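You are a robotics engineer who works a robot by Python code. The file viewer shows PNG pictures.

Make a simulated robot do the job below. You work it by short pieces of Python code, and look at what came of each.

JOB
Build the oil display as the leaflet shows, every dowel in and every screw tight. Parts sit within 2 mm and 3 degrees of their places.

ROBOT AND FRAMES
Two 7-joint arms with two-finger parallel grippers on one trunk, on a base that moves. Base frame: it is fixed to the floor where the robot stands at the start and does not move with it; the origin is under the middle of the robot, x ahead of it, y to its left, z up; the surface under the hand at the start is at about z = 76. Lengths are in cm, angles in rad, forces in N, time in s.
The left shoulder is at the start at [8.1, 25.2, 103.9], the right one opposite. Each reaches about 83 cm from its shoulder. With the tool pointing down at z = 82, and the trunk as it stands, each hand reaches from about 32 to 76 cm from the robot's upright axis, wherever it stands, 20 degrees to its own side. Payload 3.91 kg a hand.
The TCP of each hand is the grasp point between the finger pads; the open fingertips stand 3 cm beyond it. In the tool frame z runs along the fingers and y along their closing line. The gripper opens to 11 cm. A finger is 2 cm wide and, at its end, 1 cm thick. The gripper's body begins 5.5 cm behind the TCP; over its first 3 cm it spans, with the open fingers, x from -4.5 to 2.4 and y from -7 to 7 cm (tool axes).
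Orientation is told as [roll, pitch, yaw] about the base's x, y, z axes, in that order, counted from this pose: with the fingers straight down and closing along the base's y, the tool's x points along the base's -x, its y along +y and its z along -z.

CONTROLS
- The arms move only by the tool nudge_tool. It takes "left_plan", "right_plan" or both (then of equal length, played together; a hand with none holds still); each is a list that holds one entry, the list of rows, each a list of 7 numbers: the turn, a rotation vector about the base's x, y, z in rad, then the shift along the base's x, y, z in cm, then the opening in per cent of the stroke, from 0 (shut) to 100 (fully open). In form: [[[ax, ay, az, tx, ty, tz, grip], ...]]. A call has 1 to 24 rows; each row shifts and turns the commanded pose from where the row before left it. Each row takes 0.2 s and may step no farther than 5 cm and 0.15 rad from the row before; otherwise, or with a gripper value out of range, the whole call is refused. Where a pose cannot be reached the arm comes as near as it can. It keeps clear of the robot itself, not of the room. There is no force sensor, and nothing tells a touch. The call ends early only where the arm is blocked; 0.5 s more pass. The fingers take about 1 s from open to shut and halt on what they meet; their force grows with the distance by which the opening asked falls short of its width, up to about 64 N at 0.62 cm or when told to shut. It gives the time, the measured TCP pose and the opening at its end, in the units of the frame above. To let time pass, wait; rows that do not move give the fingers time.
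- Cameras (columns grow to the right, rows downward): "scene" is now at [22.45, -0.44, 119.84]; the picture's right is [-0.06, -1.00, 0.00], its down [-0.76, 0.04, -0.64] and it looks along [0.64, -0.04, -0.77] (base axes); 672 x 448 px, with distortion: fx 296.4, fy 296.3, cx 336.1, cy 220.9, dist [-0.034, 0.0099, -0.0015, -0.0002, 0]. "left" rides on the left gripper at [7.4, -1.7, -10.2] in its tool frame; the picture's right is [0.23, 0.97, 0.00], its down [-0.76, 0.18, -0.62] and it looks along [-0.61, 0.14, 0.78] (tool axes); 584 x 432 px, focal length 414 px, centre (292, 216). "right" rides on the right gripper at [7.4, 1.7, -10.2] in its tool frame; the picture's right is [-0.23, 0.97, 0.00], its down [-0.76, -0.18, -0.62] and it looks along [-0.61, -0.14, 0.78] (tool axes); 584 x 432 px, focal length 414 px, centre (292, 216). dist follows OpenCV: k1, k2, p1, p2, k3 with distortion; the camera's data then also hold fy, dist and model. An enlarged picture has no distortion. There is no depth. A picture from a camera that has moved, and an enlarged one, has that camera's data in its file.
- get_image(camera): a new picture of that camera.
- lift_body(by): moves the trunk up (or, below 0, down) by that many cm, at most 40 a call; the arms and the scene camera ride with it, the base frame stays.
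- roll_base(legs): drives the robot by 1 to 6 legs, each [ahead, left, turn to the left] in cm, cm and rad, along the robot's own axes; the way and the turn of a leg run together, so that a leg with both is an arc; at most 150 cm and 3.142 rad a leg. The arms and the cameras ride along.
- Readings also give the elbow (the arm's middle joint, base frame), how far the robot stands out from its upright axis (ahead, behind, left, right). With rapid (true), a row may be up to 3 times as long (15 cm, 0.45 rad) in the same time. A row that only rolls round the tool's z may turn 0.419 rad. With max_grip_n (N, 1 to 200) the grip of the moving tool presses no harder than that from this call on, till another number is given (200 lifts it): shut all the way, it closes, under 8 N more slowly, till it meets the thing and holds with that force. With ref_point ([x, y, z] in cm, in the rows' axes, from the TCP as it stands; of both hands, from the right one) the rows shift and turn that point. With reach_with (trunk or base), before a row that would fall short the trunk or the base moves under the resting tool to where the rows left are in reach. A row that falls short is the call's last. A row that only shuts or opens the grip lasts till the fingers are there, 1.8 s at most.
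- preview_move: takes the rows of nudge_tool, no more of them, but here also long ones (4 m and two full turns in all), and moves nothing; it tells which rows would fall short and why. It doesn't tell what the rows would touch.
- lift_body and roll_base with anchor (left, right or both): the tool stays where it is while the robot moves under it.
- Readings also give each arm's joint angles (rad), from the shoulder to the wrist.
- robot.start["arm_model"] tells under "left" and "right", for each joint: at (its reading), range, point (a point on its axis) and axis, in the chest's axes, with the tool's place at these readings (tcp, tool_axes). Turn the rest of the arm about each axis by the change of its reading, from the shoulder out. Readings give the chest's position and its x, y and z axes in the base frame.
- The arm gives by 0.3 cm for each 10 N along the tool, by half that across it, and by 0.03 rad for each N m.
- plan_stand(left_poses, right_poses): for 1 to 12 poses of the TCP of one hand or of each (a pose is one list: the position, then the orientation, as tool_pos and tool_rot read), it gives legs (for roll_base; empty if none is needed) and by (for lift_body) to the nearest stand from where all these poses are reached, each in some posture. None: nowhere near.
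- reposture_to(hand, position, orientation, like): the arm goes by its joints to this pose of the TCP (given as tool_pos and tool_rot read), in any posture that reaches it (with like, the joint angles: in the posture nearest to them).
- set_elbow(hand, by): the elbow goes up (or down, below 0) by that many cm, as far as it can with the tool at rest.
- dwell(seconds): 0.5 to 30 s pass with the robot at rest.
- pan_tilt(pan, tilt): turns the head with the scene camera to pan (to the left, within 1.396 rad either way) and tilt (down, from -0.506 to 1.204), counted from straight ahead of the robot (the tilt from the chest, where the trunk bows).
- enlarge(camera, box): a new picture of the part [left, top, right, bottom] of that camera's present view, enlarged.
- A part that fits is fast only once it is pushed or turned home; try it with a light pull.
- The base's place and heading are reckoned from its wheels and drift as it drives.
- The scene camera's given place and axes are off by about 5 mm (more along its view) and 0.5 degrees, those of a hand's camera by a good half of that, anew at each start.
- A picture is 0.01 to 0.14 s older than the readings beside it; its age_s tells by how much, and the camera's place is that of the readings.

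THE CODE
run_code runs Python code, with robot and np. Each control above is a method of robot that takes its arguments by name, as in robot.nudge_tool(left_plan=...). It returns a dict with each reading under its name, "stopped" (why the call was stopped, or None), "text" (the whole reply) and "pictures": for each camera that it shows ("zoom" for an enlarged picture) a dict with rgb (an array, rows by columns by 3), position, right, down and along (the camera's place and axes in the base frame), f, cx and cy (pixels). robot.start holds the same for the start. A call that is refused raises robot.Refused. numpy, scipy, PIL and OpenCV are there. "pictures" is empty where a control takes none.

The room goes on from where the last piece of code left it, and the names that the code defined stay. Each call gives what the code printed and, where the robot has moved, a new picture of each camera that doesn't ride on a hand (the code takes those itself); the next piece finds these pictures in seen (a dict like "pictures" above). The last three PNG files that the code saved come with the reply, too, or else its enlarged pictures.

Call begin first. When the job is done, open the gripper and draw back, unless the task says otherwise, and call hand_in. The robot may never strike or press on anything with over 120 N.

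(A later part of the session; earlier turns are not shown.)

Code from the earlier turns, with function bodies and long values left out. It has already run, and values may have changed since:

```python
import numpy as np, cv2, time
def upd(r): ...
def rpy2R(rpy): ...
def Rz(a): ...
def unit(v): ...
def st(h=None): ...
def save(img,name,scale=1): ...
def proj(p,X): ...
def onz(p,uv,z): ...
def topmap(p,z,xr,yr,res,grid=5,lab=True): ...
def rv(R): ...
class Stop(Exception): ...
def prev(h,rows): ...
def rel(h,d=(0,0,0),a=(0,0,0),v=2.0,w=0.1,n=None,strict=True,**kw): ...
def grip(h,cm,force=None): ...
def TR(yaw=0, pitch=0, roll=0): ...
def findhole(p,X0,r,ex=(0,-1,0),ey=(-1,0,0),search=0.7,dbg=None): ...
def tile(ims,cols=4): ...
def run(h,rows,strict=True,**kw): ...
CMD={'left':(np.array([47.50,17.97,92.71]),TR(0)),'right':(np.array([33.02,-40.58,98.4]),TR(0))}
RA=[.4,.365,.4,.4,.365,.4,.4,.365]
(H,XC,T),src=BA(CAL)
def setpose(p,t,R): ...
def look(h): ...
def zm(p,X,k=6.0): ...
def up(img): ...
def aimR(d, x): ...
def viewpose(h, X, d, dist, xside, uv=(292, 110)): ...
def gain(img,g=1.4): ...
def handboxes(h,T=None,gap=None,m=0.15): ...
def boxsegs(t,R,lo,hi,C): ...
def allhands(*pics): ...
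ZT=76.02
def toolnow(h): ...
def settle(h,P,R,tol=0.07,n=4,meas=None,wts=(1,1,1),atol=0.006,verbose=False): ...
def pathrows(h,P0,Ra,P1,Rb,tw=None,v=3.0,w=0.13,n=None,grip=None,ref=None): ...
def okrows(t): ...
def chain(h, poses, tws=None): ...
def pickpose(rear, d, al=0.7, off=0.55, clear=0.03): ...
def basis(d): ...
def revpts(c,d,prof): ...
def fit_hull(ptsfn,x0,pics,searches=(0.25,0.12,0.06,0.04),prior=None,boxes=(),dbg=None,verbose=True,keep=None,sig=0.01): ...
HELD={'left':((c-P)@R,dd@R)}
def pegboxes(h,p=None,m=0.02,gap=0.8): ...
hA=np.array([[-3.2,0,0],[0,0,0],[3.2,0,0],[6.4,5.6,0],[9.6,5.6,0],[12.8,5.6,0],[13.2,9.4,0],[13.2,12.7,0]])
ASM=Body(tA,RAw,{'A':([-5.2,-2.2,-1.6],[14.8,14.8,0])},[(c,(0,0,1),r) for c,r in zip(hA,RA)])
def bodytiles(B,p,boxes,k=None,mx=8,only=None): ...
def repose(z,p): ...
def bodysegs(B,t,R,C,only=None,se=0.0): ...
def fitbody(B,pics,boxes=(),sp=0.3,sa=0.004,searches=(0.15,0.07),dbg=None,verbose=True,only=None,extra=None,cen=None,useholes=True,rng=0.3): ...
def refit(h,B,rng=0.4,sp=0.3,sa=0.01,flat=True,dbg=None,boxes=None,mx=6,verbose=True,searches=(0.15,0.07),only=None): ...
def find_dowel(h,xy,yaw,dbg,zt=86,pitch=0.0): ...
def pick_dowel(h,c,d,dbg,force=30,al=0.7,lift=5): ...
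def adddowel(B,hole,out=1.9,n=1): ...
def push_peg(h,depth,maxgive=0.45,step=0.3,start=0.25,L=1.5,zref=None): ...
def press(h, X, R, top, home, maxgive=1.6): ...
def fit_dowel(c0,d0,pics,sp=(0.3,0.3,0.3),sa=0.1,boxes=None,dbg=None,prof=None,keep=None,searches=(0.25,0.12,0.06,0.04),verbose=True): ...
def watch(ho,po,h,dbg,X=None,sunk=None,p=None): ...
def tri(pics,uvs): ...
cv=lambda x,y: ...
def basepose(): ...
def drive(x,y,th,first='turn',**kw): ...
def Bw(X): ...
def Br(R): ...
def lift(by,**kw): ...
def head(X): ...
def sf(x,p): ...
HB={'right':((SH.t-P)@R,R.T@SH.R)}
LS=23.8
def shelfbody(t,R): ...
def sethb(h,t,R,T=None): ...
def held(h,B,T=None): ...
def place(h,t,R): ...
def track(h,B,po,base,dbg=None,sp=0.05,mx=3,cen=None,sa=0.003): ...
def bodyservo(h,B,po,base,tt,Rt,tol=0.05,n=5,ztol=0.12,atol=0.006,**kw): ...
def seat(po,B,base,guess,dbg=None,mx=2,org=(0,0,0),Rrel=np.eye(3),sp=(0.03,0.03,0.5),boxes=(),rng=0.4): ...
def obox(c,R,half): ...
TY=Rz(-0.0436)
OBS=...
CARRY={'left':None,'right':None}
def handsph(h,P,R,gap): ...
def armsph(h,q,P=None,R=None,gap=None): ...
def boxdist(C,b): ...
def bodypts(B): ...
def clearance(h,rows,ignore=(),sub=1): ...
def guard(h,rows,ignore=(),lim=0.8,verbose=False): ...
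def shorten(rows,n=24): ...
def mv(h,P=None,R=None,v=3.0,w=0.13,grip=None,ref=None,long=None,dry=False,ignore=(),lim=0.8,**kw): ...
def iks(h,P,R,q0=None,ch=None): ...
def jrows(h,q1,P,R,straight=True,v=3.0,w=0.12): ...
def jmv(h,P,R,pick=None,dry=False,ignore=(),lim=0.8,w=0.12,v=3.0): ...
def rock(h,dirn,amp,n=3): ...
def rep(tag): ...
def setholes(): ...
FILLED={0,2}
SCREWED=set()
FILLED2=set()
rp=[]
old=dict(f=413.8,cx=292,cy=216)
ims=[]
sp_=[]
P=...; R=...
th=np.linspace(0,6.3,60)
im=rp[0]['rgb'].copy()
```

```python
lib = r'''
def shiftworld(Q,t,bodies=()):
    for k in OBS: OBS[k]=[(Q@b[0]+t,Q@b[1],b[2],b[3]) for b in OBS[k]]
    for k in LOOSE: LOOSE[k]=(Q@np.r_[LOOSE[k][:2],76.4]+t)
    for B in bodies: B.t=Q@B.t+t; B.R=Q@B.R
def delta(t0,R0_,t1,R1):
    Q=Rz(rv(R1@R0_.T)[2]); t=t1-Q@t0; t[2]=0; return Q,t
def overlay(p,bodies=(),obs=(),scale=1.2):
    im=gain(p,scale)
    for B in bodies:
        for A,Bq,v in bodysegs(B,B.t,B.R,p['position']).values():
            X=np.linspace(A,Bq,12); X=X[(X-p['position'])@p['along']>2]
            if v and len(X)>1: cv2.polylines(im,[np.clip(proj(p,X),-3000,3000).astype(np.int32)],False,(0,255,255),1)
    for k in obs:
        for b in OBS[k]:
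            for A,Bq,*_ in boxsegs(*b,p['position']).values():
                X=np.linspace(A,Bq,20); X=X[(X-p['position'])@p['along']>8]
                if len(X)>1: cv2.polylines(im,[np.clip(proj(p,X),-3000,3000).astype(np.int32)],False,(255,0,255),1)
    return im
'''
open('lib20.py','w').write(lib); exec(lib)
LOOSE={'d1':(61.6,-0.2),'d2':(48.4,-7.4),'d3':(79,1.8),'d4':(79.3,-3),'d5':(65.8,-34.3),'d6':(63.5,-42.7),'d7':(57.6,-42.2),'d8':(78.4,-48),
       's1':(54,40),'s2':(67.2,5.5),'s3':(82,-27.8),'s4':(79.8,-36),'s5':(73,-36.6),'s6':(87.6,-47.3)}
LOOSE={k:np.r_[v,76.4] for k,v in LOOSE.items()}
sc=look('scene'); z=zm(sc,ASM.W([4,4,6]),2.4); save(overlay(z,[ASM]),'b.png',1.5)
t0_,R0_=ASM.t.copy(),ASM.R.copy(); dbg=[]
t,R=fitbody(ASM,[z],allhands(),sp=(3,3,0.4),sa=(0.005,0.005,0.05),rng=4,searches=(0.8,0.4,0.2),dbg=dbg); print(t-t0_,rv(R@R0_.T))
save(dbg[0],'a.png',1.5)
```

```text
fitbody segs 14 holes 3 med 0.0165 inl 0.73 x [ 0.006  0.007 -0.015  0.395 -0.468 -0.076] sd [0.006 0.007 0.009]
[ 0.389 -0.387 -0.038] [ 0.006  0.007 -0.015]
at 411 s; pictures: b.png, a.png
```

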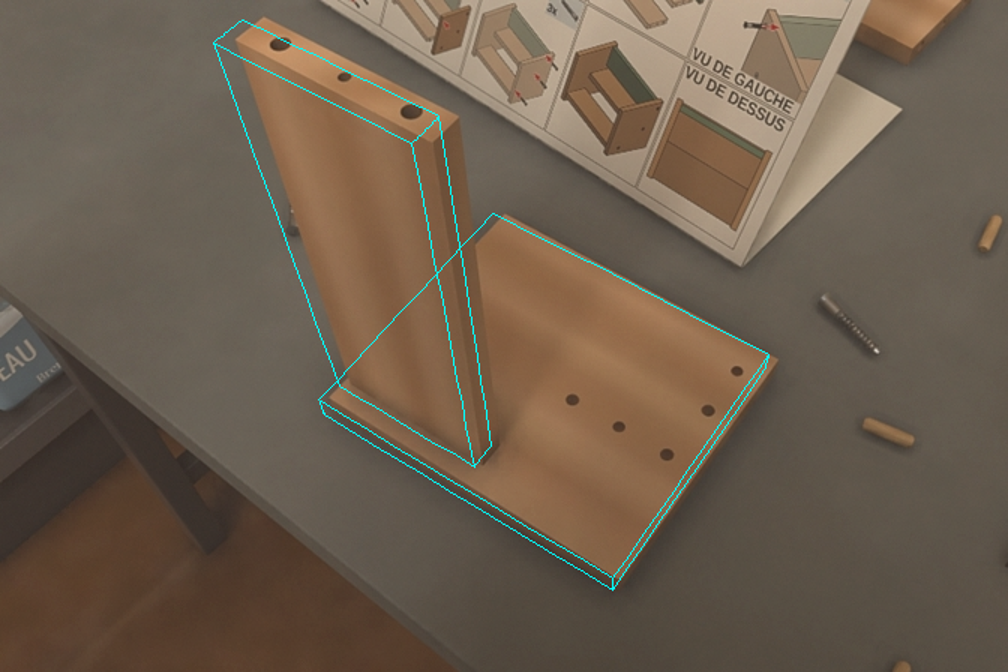

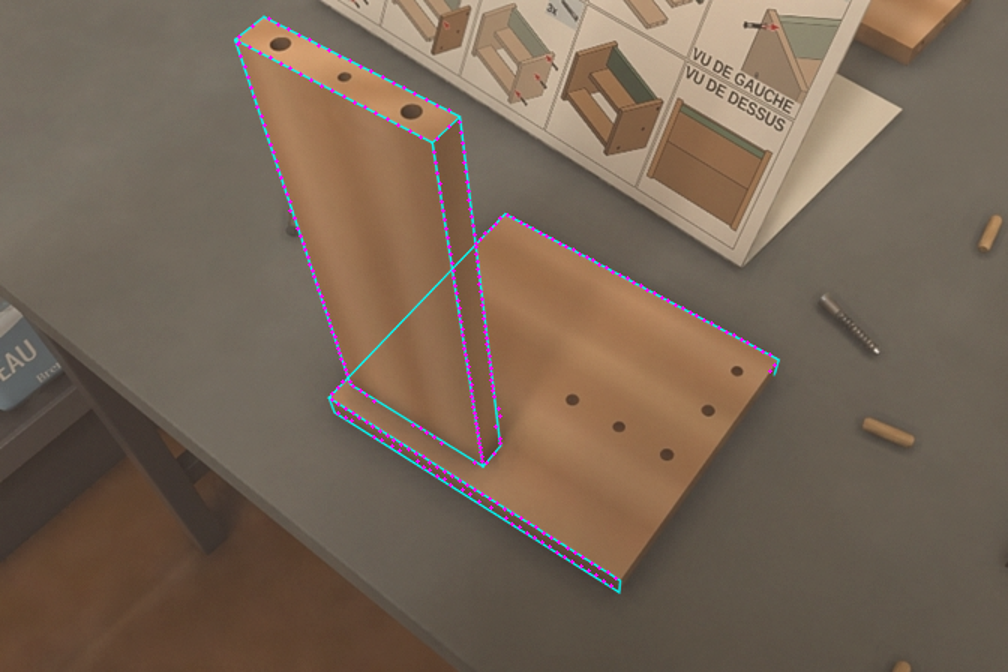

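```python
tp=[]
for az,el,dist in ((0.05,-0.25,27),(0.75,-0.45,27)):
    P,R=viewpose('right',[92,-33,87],[np.cos(az),np.sin(az),el],dist,[0,0,-1],uv=(292,110)); print(P)
    try: mv('right',P,R); tp.append(look('right'))
    except Stop as e: print(e)
save(tile([up(p) for p in tp],2),'a.png',1.25); st('right')
for q in iks('left',ASM.W([0,-1.6,9]),aimR(ASM.R[:,1],[0,0,1])): print('grasp',q)
for q in iks('left',ASM.W([0,-1.6,13]),aimR(ASM.R[:,1],[0,0,-1])): print('flip',q)
```

```text
[ 78.834 -34.222  93.197]
[ 83.672 -41.527  95.436]
right [83.8, -41.25, 95.54] [0.099, -0.734, 0.749] gap 10.94 q [1.731, 2.086, -1.574, 1.726, 2.203, -0.67, -0.677] elb [47.52, -60.56, 118.07]
grasp [ 1.071  0.696 -1.293  1.942 -1.016 -0.431 -1.335]
grasp [ 0.511  0.295 -0.515  1.942  0.867 -0.3    2.583]
grasp [ 0.55   0.356 -0.581  1.942 -2.419  0.246 -0.359]
grasp [ 0.674  0.497 -0.771  1.942 -0.046 -0.174 -2.597]
grasp [ 1.448  0.709 -1.76   1.942  2.069  0.701  2.095]
flip [ 0.627  0.419 -0.631  2.042  0.405 -0.321  0.049]
flip [ 0.91   0.648 -1.01   2.042 -0.504 -0.342  1.204]
flip [ 0.653  0.449 -0.668  2.043 -2.832  0.307 -2.968]
flip [ 0.47   0.139 -0.364  2.043 -2.297  0.532  2.513]
flip [ 1.548  0.738 -1.779  2.043  2.216  0.719 -1.133]
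flip [ 1.529  0.741 -1.755  2.042 -0.924 -0.706  1.995]
at 416 s; pictures: scene, a.png
```

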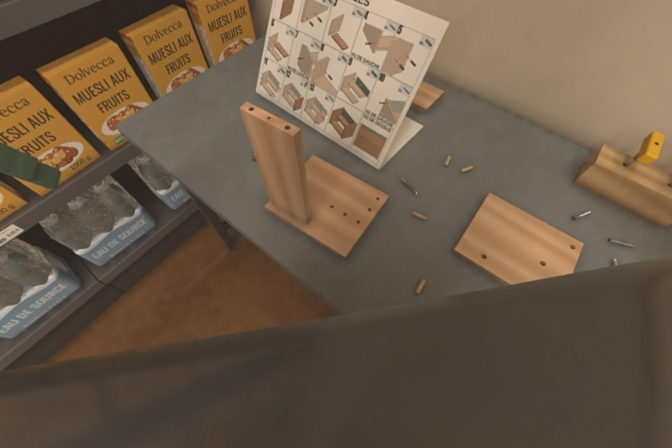

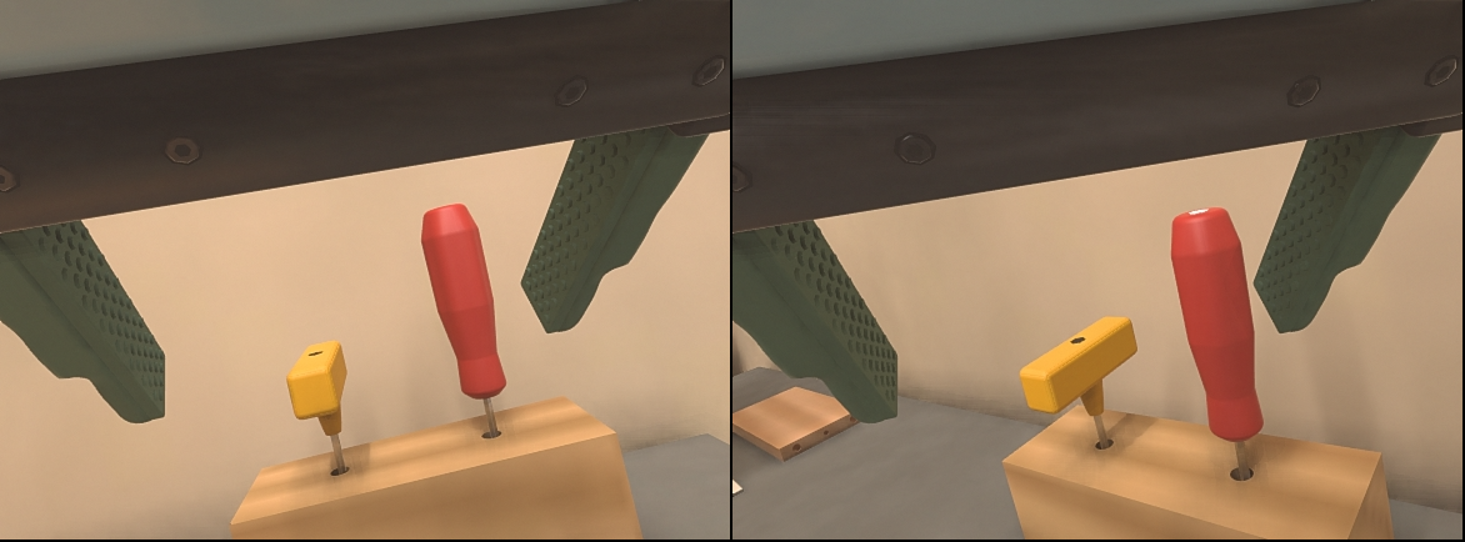

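```python
cv=lambda x,y:(584-x/1.25,432-y/1.25)
for nm,a,b_ in [('hex mark',(316,353),(1078-732.5,341)),('hole',(339,471),(1104-732.5,444)),('red hole',(491,434),(1241-732.5,474)),('red top',(444,206),(1199-732.5,212))]:
    print(nm,tri(tp,[cv(*a),cv(*b_)]))
z1=zm(tp[1],cv(1088-732.5,385),3.5); z2=zm(tp[1],cv(1240-732.5,450),6); z3=zm(tp[1],cv(1100-732.5,425),6); z4=zm(tp[1],cv(1199-732.5,215),6)
save(tile([up(z) for z in (z1,z2,z3,z4)],2),'a.png',1.1)
```

```text
hex mark (array([ 93.695, -30.817,  89.707]), [np.float64(0.3), np.float64(0.3)])
hole (array([ 94.104, -30.402,  83.127]), [np.float64(0.0), np.float64(0.0)])
red hole (array([ 93.678, -38.88 ,  83.142]), [np.float64(0.3), np.float64(0.4)])
red top (array([ 93.653, -39.433,  95.665]), [np.float64(0.4), np.float64(0.6)])
at 416 s; pictures: a.png
```

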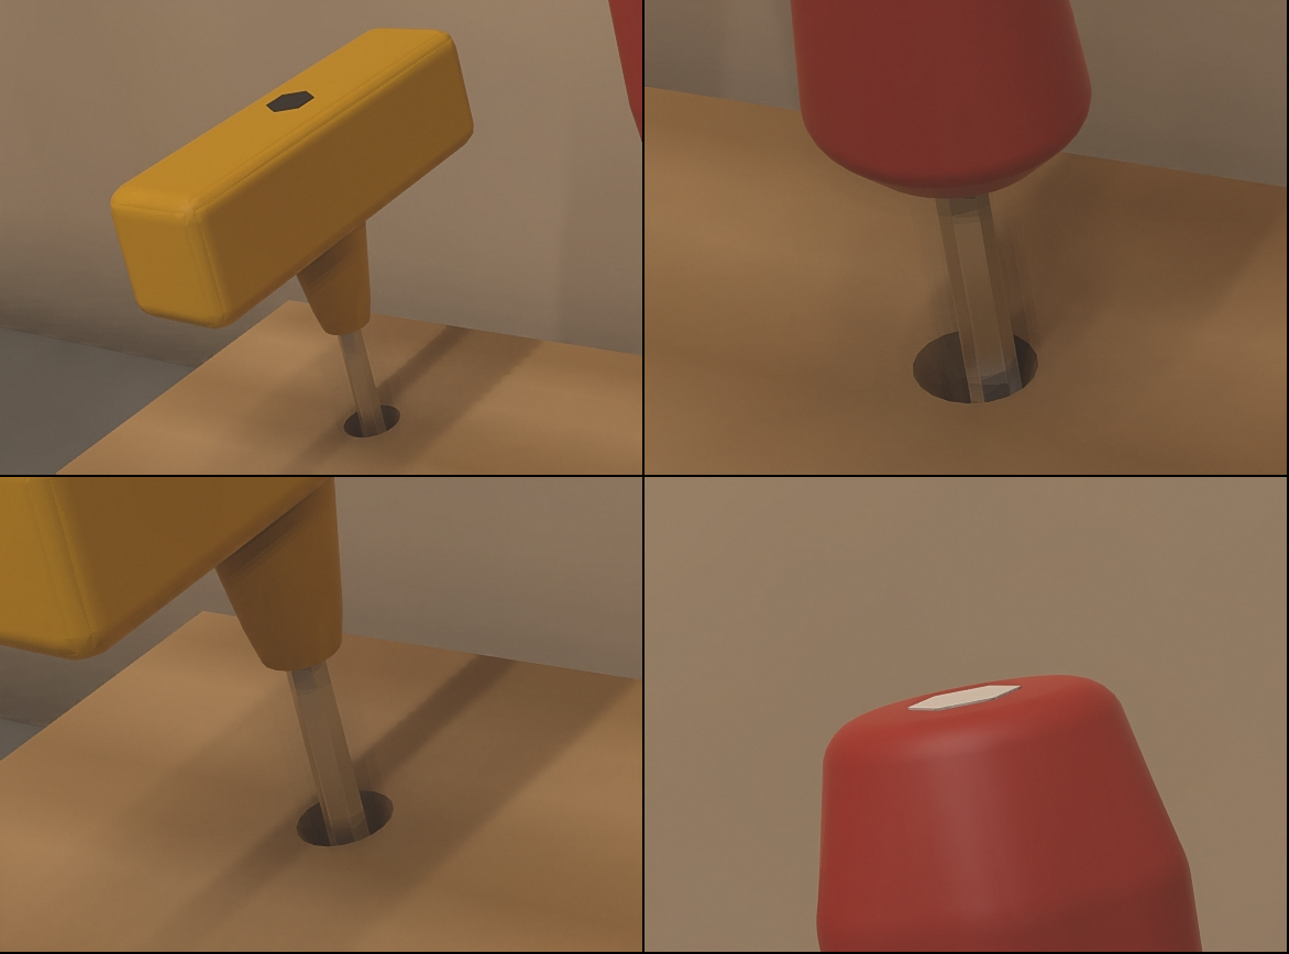

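```python
OBS['yellow']=[obox([93.8,-30.7,86.5],Rz(-0.2),[4,1.3,3.4])]; OBS['red']=[obox([93.7,-39.2,89.5],TY,[1.9,1.9,6.4])]; OBS['holder']=[obox([93.9,-34.6,79.6],TY,[3.5,9.5,3.6])]
rel('right',(-6,0,2)); mv('right',[70,-24,96],TR(1.0,0.3))
drive(basepose()[0],basepose()[1],1.0)
lift(10); st()
print(chain('right',[([85,-31,100],TR(1.4,0)),([93.5,-31,97],TR(1.4,0)),([93.5,-31,90],TR(1.4,0))]))
print(chain('right',[([50,10,117],TR(1.0,0)),([46,21,117],TR(1.0,0))]))
head([50,15,90])
```

```text
base [ 12.5   -16.7     0.994] chest [14.93, -13.04, 114.7]
chest [11.98, -17.19, 125.19] bow 0.097 [-50.2, 1.3]
left [9.42, 34.4, 117.83] [0.005, -0.302, 0.804] gap 11.02 q [1.491, 1.075, -0.887, 2.121, 1.477, -1.812, 0.759] elb [-22.04, 28.07, 122.04]
right [70.26, -12.34, 105.66] [0.004, -0.298, 1.199] gap 10.94 q [0.639, 1.778, -0.618, 2.15, 1.562, -1.056, 0.293] elb [62.18, -47.18, 130.6]
every row is in reach
every row is in reach
at 423 s; pictures: scene
```

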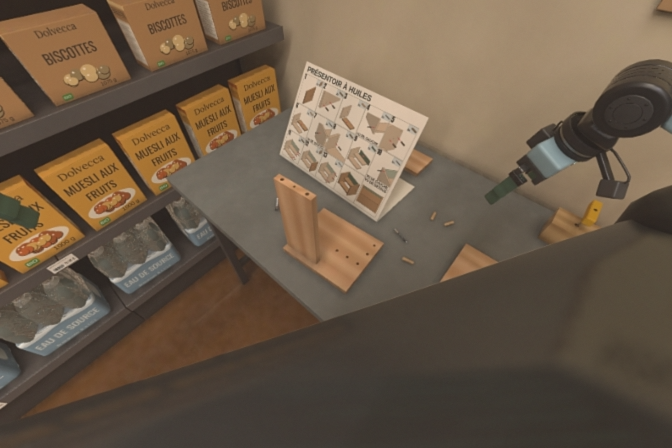

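```python
t0_,R0_=ASM.t.copy(),ASM.R.copy()
Pv,Rv=viewpose('right',ASM.W([4,3,3]),[np.cos(1.9),np.sin(1.9),-0.7],33,[0,0,-1],uv=(292,115)); print(Pv)
mv('right',Pv,Rv); dbg=[]
pr=refit('right',ASM,rng=1.2,sp=1,sa=0.03,searches=(0.3,0.15,0.07),dbg=dbg)
Q,t=delta(t0_,R0_,ASM.t,ASM.R); print(t,rv(Q))
for k in ('yellow','red','holder'): KEEP={k:OBS[k] for k in ('yellow','red','holder')}
shiftworld(Q,t); OBS.update(KEEP)
Rl=aimR(ASM.R[:,1],[0,0,1]); Pl=ASM.W([0,-1.3,9]); ew=ASM.R[:,1]
jmv('left',Pl-10*ew+[0,0,2],Rl,pick=lambda q:q[6]>1.0)
mv('left',Pl-5.5*ew,Rl); st('left')
save(tile([look('left')]+[up(i) for i in dbg],3),'a.png',0.8)
```

```text
[54.568  3.669 94.436]
fitbody segs 19 holes 4 med 0.0050 inl 0.93 x [-0.001  0.002 -0.007  0.426 -0.517  0.022] sd [0.003 0.007 0.005]
[ 0.286 -0.158  0.   ] [ 0.     0.    -0.007]
jmv left [ 0.89  0.59 -1.56  1.59  1.27  0.46  2.71] -> [ 0.29  0.29 -0.61  1.61  1.96 -0.38  1.48]
left [39.79, 21.06, 86.94] [0.57, 1.567, -2.536] gap 11.02 q [0.351, 0.141, -0.581, 1.408, 1.977, -0.435, 1.358] elb [-6.14, 6.62, 92.99]
at 431 s; pictures: scene, a.png
```

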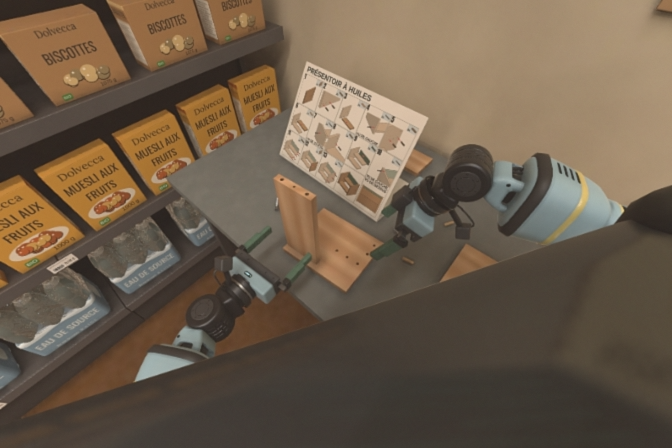

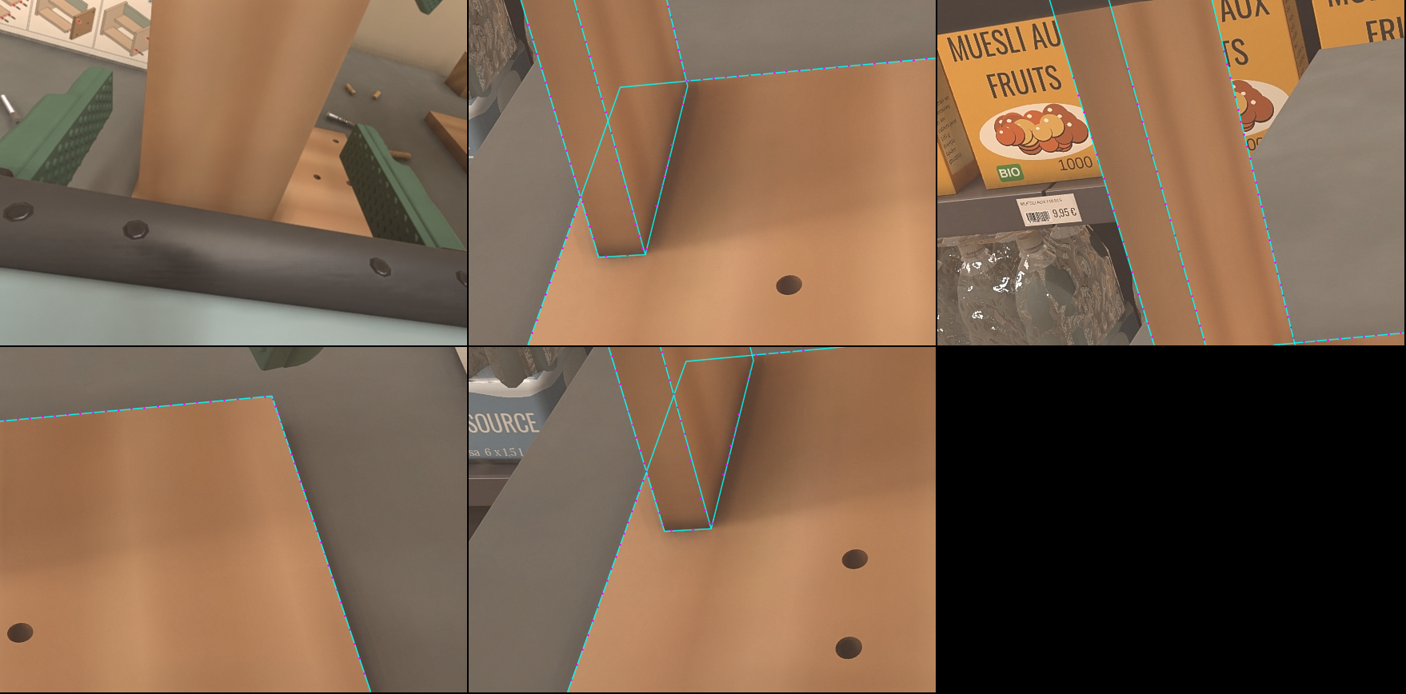

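```python
settle('left',Pl-4.5*ew,Rl,tol=0.1,atol=0.01,n=2); rel('left',4.5*ew,v=1); print(settle('left',Pl,Rl,tol=0.08,atol=0.008,n=3))
print(grip('left',0,64))
pr=refit('right',ASM); sethb('left',ASM.t,ASM.R); CARRY['left']='ASM'; print(HB['left'])
rel('left',(0,0,1.5),v=0.4)
def inhand(h,B,ho,dbg=None,sp=0.3,sa=0.03,rng=0.6,mx=5):
    T=toolnow(h); held(h,B,T); p=look(ho); bb=handboxes(h,T)+(handboxes(ho,p['tool']) if ho!='scene' else [])
    pics=bodytiles(B,p,bb,mx=mx); t,R=fitbody(B,pics,bb,sp=sp,sa=sa,rng=rng,searches=(0.3,0.15,0.07),dbg=dbg,cen=T[0])
    print('  slip',(t-B.t),rv(R@B.R.T),'tilt',R[:2,2]); B.t,B.R=t,R; p['tiles']=pics; return T,p
T,p=inhand('left',ASM,'right')
upd(robot.dwell(seconds=3)); dbg=[]
T,p=inhand('left',ASM,'right',dbg); save(tile([up(i) for i in dbg],3),'a.png',0.8)
```

```text
(array([-0.058, -0.026,  0.017]), array([ 0.003,  0.002, -0.002]))
9.58
fitbody segs 19 holes 4 med 0.0038 inl 0.96 x [-0.001  0.001 -0.001 -0.071 -0.043  0.017] sd [0.003 0.007 0.005]
(array([-8.986,  0.043,  1.145]), array([[-0.002, -0.002,  1.   ],
       [ 1.   ,  0.004,  0.002],
       [-0.004,  1.   ,  0.002]]))
fitbody segs 19 holes 4 med 0.0046 inl 0.96 x [-0.001  0.002 -0.002  0.084 -0.062 -0.006] sd [0.004 0.007 0.005]
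  slip [ 0.063 -0.07  -0.009] [-0.001  0.002 -0.002] tilt [ 0.005 -0.001]
fitbody segs 19 holes 4 med 0.0046 inl 0.96 x [-0.001  0.003 -0.     0.023 -0.053 -0.049] sd [0.004 0.007 0.005]
  slip [-0.008 -0.061 -0.053] [-0.001  0.003 -0.   ] tilt [ 0.005 -0.001]
at 441 s; pictures: scene, a.png
```

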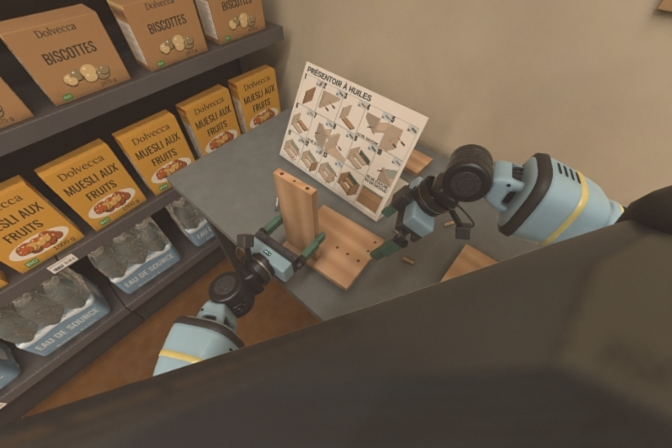

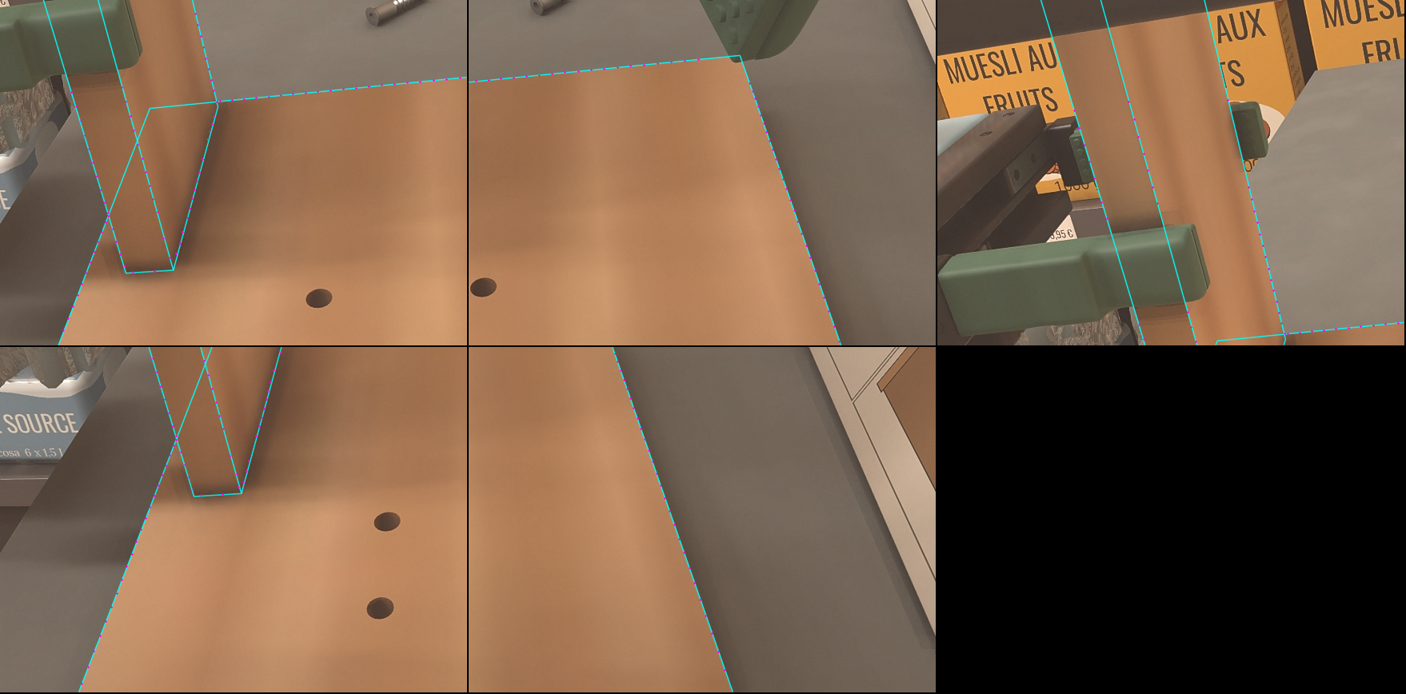

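```python
mv('right',[66,-14,100],TR(1.3,0.3))
P0,Ra=CMD['left']
mv('left',P0+[0,0,12],v=1.5)
P1=CMD['left'][0]; Rf=CMD['left'][1]@Rz(-np.pi)
rows=pathrows('left',P1,CMD['left'][1],P1,Rf,tw=-np.pi,w=0.07)
print(prev('left',shorten(rows)), guard('left',rows,verbose=True))
if okrows(prev('left',shorten(rows))) and not guard('left',rows): run('left',rows)
st('left'); held('left',ASM); print(ASM.W([0,0,LS]),ASM.R)
save(overlay(zm(look('scene'),ASM.W([4,4,10]),2.2),[ASM]),'a.png',1.3)
```

```text
clear [(8.1, 'load', 'table', 40), (9.7, 'load', 'leaflet', 0), (11.0, 'load', 'ownarm', 44), (12.7, 'camera', 'table', 41), (13.9, 'load', 'otherarm', 7)] q [ 0.199 -0.312 -0.544  1.704  2.832  0.334  2.972]
left hand would fall short: row 15, 16, 17, 18, 19, 20, 21, 22, 23, 24 (row 15: joint 5, 7 at its end (1 is at the shoulder); short by 0.2 cm and 0.087 rad; another posture of the arm reaches the last pose; with reach_with the robot looks for a place from which the rows are in reach) []
left [45.38, 21.06, 99.84] [-2.693, 1.568, 0.476] gap 9.58 q [1.009, 0.414, -1.365, 1.641, 2.121, 0.218, 1.92] elb [-3.94, 23.8, 103.79]
[ 46.535  21.072 114.698] [[ 0.022  1.    -0.   ]
 [-1.     0.022 -0.003]
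 [-0.003  0.     1.   ]]
at 446 s; pictures: scene, a.png
```

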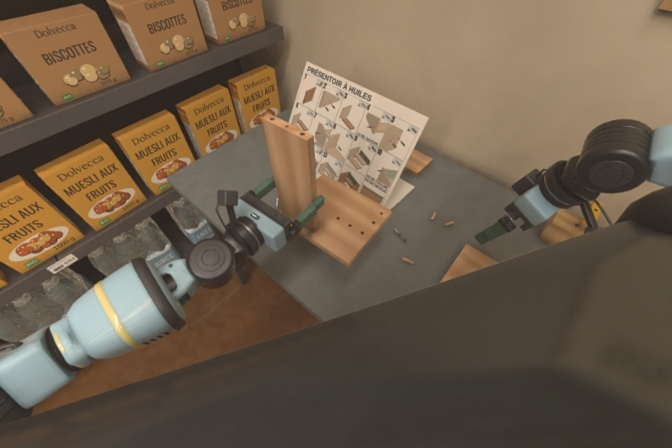

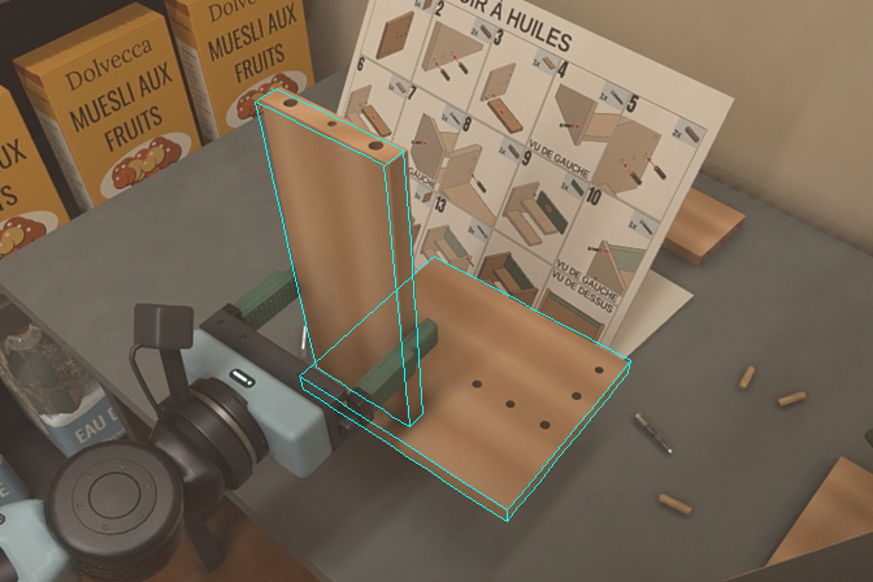

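```python
rows=pathrows('left',P1,CMD['left'][1],P1,Rf,tw=np.pi,w=0.07)
m=prev('left',shorten(rows)); g=guard('left',rows,verbose=True); print(m,g)
if okrows(m) and not g: run('left',rows)
st('left'); held('left',ASM); print(ASM.W([0,0,LS]),ASM.R)
save(overlay(zm(look('scene'),ASM.W([4,4,10]),2.0),[ASM]),'a.png',1.3)
```

```text
clear [(5.4, 'load', 'table', 13), (8.0, 'load', 'leaflet', 7), (11.0, 'load', 'ownarm', 44), (12.9, 'camera', 'table', 44), (15.9, 'body', 'table', 16)] q [ 1.606  0.296 -2.189  1.648  2.08   0.794 -0.573]
every row is in reach []
left [45.21, 21.05, 99.93] [-2.251, -1.563, 2.279] gap 9.58 q [1.59, 0.307, -2.157, 1.644, 2.072, 0.764, -0.579] elb [2.81, 28.9, 117.86]
[46.595 21.07  85.242] [[-0.03   1.     0.007]
 [ 1.     0.03  -0.003]
 [-0.004  0.007 -1.   ]]
at 455 s; pictures: scene, a.png
```

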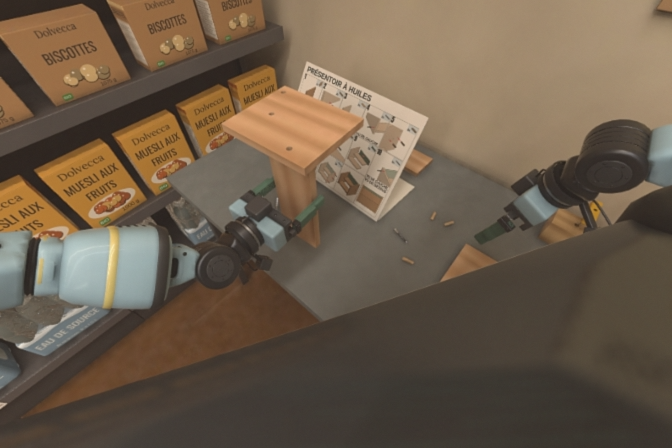

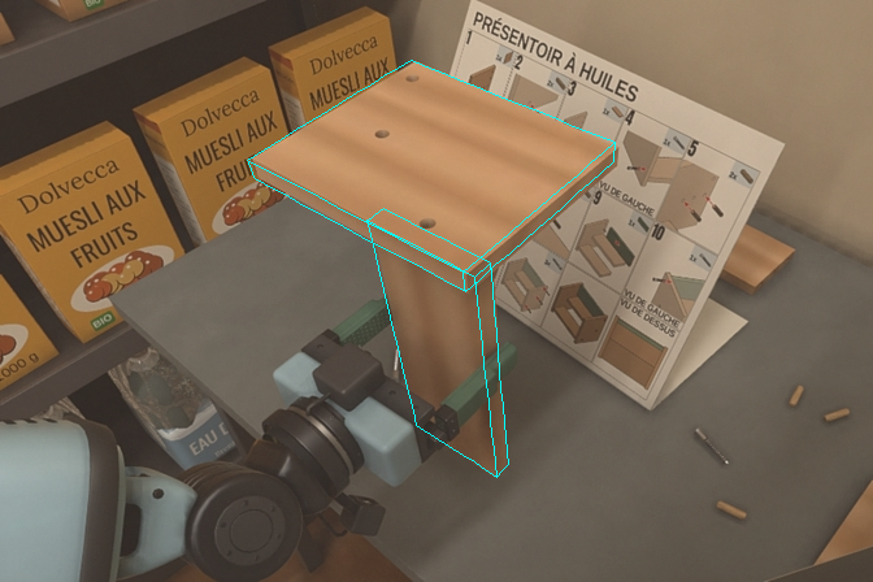

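```python
def level(R):
    z=np.array([0,0,np.sign(R[2,2])]); x=unit([R[0,0],R[1,0],0]); return np.stack([x,np.cross(z,x),z],1)
def setdown(h,B,xy,Rb,ztop,pre=0.3,ignore=('table',)):
    # ztop: height of the body's origin when it stands
    P,R=place(h,[xy[0],xy[1],ztop],Rb)
    mv(h,P+[0,0,1.0],R,v=1.5,ignore=[('load','table')]); settle(h,P+[0,0,0.8],R,tol=0.15,atol=0.005,n=3)
    off=toolnow(h)[0]-CMD[h][0]; rel(h,(0,0,-0.8-pre),v=0.2); g=toolnow(h)[0]-CMD[h][0]-off; held(h,B); print('set down, give',g,'origin',B.t,'tilt',B.R[:2,2])
setdown('left',ASM,(46.5,19),level(ASM.R),ZT+LS,pre=0.25)
Pv,Rv=viewpose('right',ASM.W([3,3,-1.6]),[np.cos(1.9),np.sin(1.9),-1.6],27,[0,0,-1],uv=(292,115)); print(Pv)
mv('right',[60,0,113],TR(1.7,0.2)); mv('right',Pv,Rv); st()
dbg=[]; T,pr=inhand('left',ASM,'right',dbg); print(ASM.t)
z=zm(pr,ASM.W([0,0,-1.6]),6); print(findhole(z,ASM.W([0,0,-1.6]),0.52,*basis(ASM.R[:,2])))
save(tile([up(z)]+[up(i) for i in dbg],3),'a.png',0.8)
```

```text
set down, give [-0.155  0.214  0.462] origin [46.318 19.237 99.923] tilt [ 0.003 -0.001]
[ 51.445  17.467 115.059]
left [45.1, 19.21, 90.85] [-2.99, -1.561, 3.015] gap 9.58 q [1.353, 0.227, -2.147, 1.41, 1.864, 0.805, -0.496] elb [3.93, 25.54, 110.9]
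right [51.51, 17.38, 115.2] [0.097, -0.133, 1.9] gap 10.94 q [1.656, 0.538, -1.168, 1.553, 1.571, -1.784, 0.103] elb [63.0, -11.66, 123.67]
fitbody segs 6 holes 2 med 0.0015 inl 1.00 x [-0.002  0.013 -0.002  0.15  -0.162 -0.043] sd [0.007 0.008 0.009]
  slip [ 0.267 -0.143 -0.058] [-0.002  0.013 -0.002] tilt [-0.001 -0.001]
[46.501 19.081 99.85 ]
{'X': array([ 46.502,  19.084, 101.45 ]), 'r': np.float64(0.5406252725743256), 'q': np.float64(0.7444444444444445), 'uv': array([292.058, 216.003])}
at 464 s; pictures: scene, a.png
```

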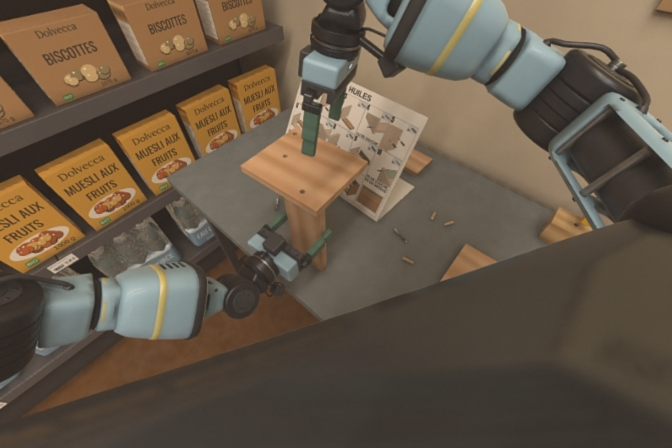

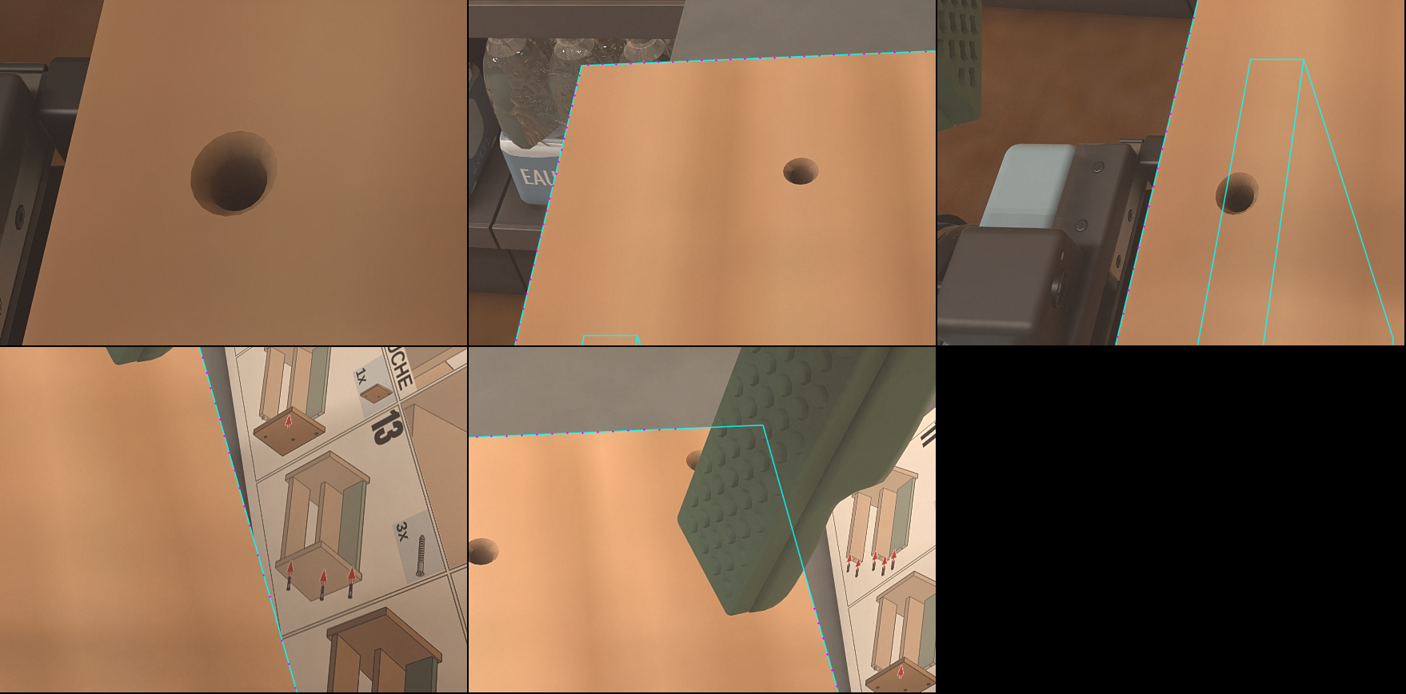

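```python
src_r=0.54
def setholes():
    H=[]
    if 'S2' not in ASM.parts: H+=[(hA[i],(0,0,1),RA[i]) for i in (3,4,5) if i not in FILLED]
    if 'R' not in ASM.parts: H+=[(hA[i],(0,0,1),RA[i]) for i in (6,7) if i not in FILLED]
    H+=[(hA[i]+[0,0,-1.6],(0,0,-1),0.54) for i in (1,4,7) if i not in SCREWED]
    for nm,ids in (('S1',(0,1,2)),('S2',(3,4,5)),('R',(6,7))):
        if nm in ASM.parts: H+=[(hA[i]+[0,0,LS],(0,0,1),0.25 if i in (1,4,7) else 0.4) for i in ids if i not in FILLED2]
    ASM.holes=[(np.array(c,float),np.array(n,float),r) for c,n,r in H]
setholes(); sethb('left',ASM.t,ASM.R,T)
def over(h,xy,yaw,zt=86,pitch=0.0,z=76.42):
    R=TR(yaw,pitch); X=np.array([xy[0],xy[1],z]); rt=R@XC[h][1]@unit([0,(110-216)/413.8,1]); dist=(zt+(R@XC[h][0])[2]-z)/-rt[2]
    return X-rt*dist-R@XC[h][0],R
mv('right',[66,-8,112],TR(1.2,0.2)); mv('right',[76,-22,95],TR(0.6,0.1))
mv('right',*over('right',LOOSE['s3'],0.8,zt=85))
p=look('right'); z=zm(p,LOOSE['s3'],3.2); X=LOOSE['s3']
save(topmap(z,76.42,(X[0]-3.5,X[0]+3.5),(X[1]-3.5,X[1]+3.5),0.007,grid=1),'a.png')
```

```text
at 470 s; pictures: scene, a.png
```

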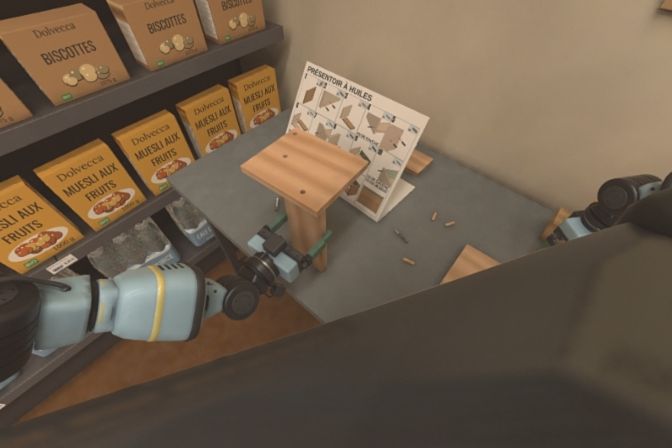

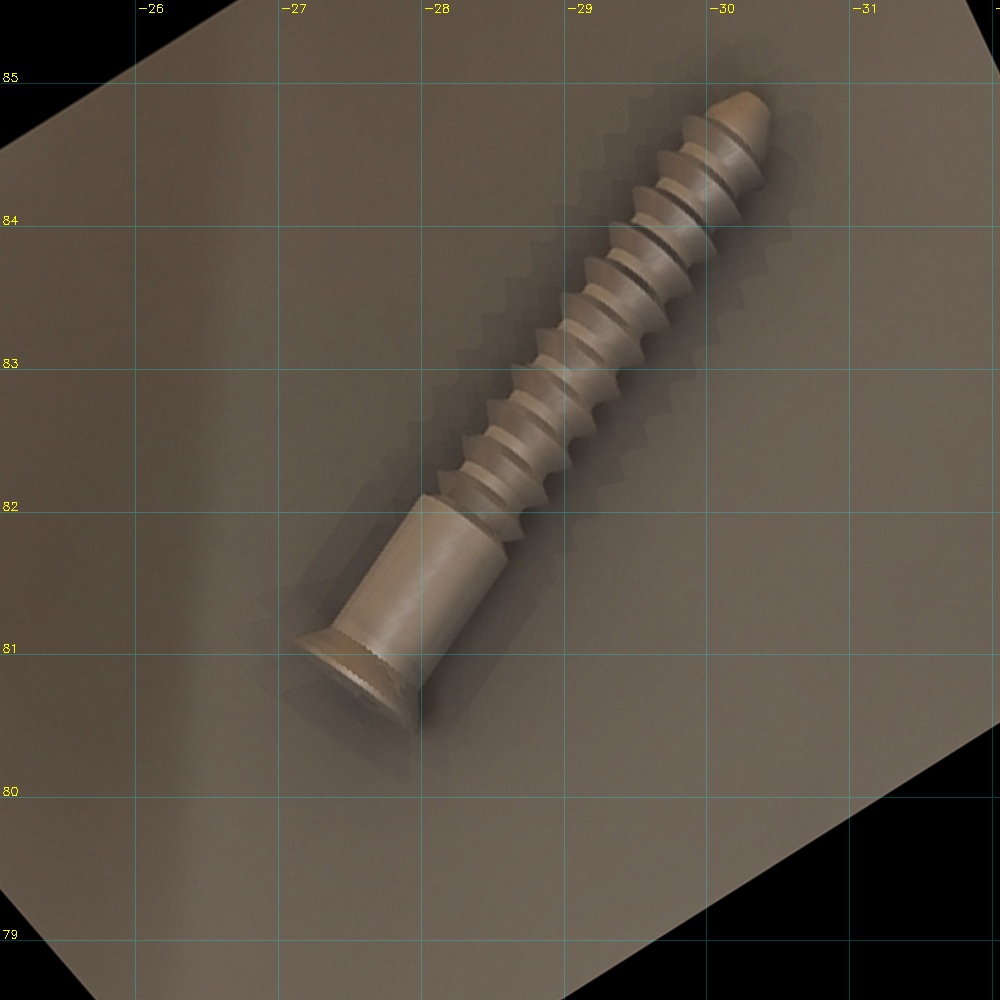

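```python
lib = r'''
SCR=[[(0,0.5),(0.03,0.5),(0.19,0.35)],[(0.19,0.35),(1.3,0.35)],[(4.62,0.24),(5.0,0.1)]]
def fit_screw(h0,d0,pics,sp=(0.2,0.2,0.2),sa=0.05,boxes=None,dbg=None,searches=(0.15,0.08,0.05),verbose=False,pieces=(0,1,2),smax=9):
    h0=np.array(h0,float); d0=unit(d0); a,b=basis(d0); boxes=allhands(*pics) if boxes is None else boxes
    F=lambda x:(h0+x[0]*d0+x[1]*a+x[2]*b,unit(d0+x[3]*a+x[4]*b)); x=np.zeros(5)
    for i,se in enumerate(searches):
        hh,dd=F(x)
        def keep(X): s=(X-hh)@dd; return ((s<0.12)|((s>0.25)&(s<1.25))|(s>4.68))&(s<smax)
        x=fit_hull(lambda x,p:[revpts(*F(x),SCR[k]) for k in pieces],x,pics,(se,),prior=lambda x:x/np.r_[sp,np.broadcast_to(sa,2)],boxes=boxes,dbg=dbg if i==len(searches)-1 else None,keep=keep,verbose=verbose)
    return F(x)
def screw_on_table(z,head,tip,dbg):
    head=np.r_[head[:2],76.52]; tip=np.r_[tip[:2],76.35]; d_=[]
    hh,d=fit_screw(head,tip-head,[z],sp=(0.15,0.15,0.02),sa=(0.04,0.003),dbg=d_); dbg.append(up(d_[0])); print('screw head',hh,'dir',d,'q %.2f'%fit_hull.q); return hh,d
def down_to_screw(h,hh,d,dbg,al=0.7,off=1.15):
    dh=unit([d[0],d[1],0]); Pg,Rg=pickpose(hh,dh,al=al,off=off)
    grip(h,2.2); ig=[('tip','table'),('finger','table')]
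    mv(h,Pg+[0,0,6]-1*Rg[:,2],Rg,ref=(0,0,3)); mv(h,Pg+[0,0,1.0],Rg,v=1.5,ignore=ig,lim=0.3)
    def meas(h):
        p=look(h); P,R=p['tool']; z=zm(p,hh+1.5*d,4.5); meas.d=[]
        h2,d2=fit_screw(hh,d,[z],sp=(0.05,0.2,0.2),sa=0.005,dbg=meas.d,boxes=handboxes(h,p['tool'],m=0.05)); e=h2-hh
        if fit_hull.q>0.6 and np.linalg.norm(e)<0.3: P=P-e*[1,1,0.6]
        else: print('  weak screw fit',fit_hull.q,e)
        return P,R
    settle(h,Pg+[0,0,0.9],Rg,tol=0.1,atol=0.015,n=2,meas=meas)
    rel(h,(0,0,-0.9),v=0.3)
    e,a=settle(h,Pg,Rg,tol=0.06,atol=0.02,wts=(0.3,0.3,1),n=3,meas=meas); print('at grasp, err',e); dbg.append(up(meas.d[0]))
    ht=(hh-Pg+e)@Rg; ht[1]=0.03; return ht,d@Rg
def take_screw(h,ht,dt,dbg,force=30):
    g=grip(h,0,force)
    if not 0.35<g<0.8: dbg.append(up(look(h))); raise Stop('gap %.2f'%g)
    rel(h,(0,0,2.5),v=1)
    p=look(h); P,R=p['tool']; z=zm(p,P+R@(ht+1.5*dt),4.5); d_=[]
    h2,d2=fit_screw(P+R@ht,R@dt,[z],sp=(0.06,0.3,0.3),sa=0.03,dbg=d_,boxes=pegboxes(h,p,gap=0.7)); dbg.append(up(d_[0]))
    HELD[h]=((h2-P)@R,d2@R); HELD[h+'pic']=z; print('gap',g,'held',HELD[h],'expected',ht,dt,'q %.2f'%fit_hull.q)
'''
open('lib21.py','w').write(lib); exec(lib)
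dbg=[]
try:
    hh,d=screw_on_table(z,(80.80,-27.56),(84.87,-30.34),dbg)
    ht,dt=down_to_screw('right',hh,d,dbg)
    take_screw('right',ht,dt,dbg)
finally: save(tile(dbg,3),'a.png',0.85)
```

```text
screw head [ 80.8   -27.608  76.516] dir [ 0.833 -0.552 -0.035] q 0.80
at grasp, err [-0.     0.041 -0.033]
gap 0.56 held (array([1.674, 0.051, 1.98 ]), array([-0.748, -0.   ,  0.664])) expected [1.638 0.03  1.94 ] [-0.742 -0.     0.67 ] q 0.97
at 479 s; pictures: scene, a.png
```

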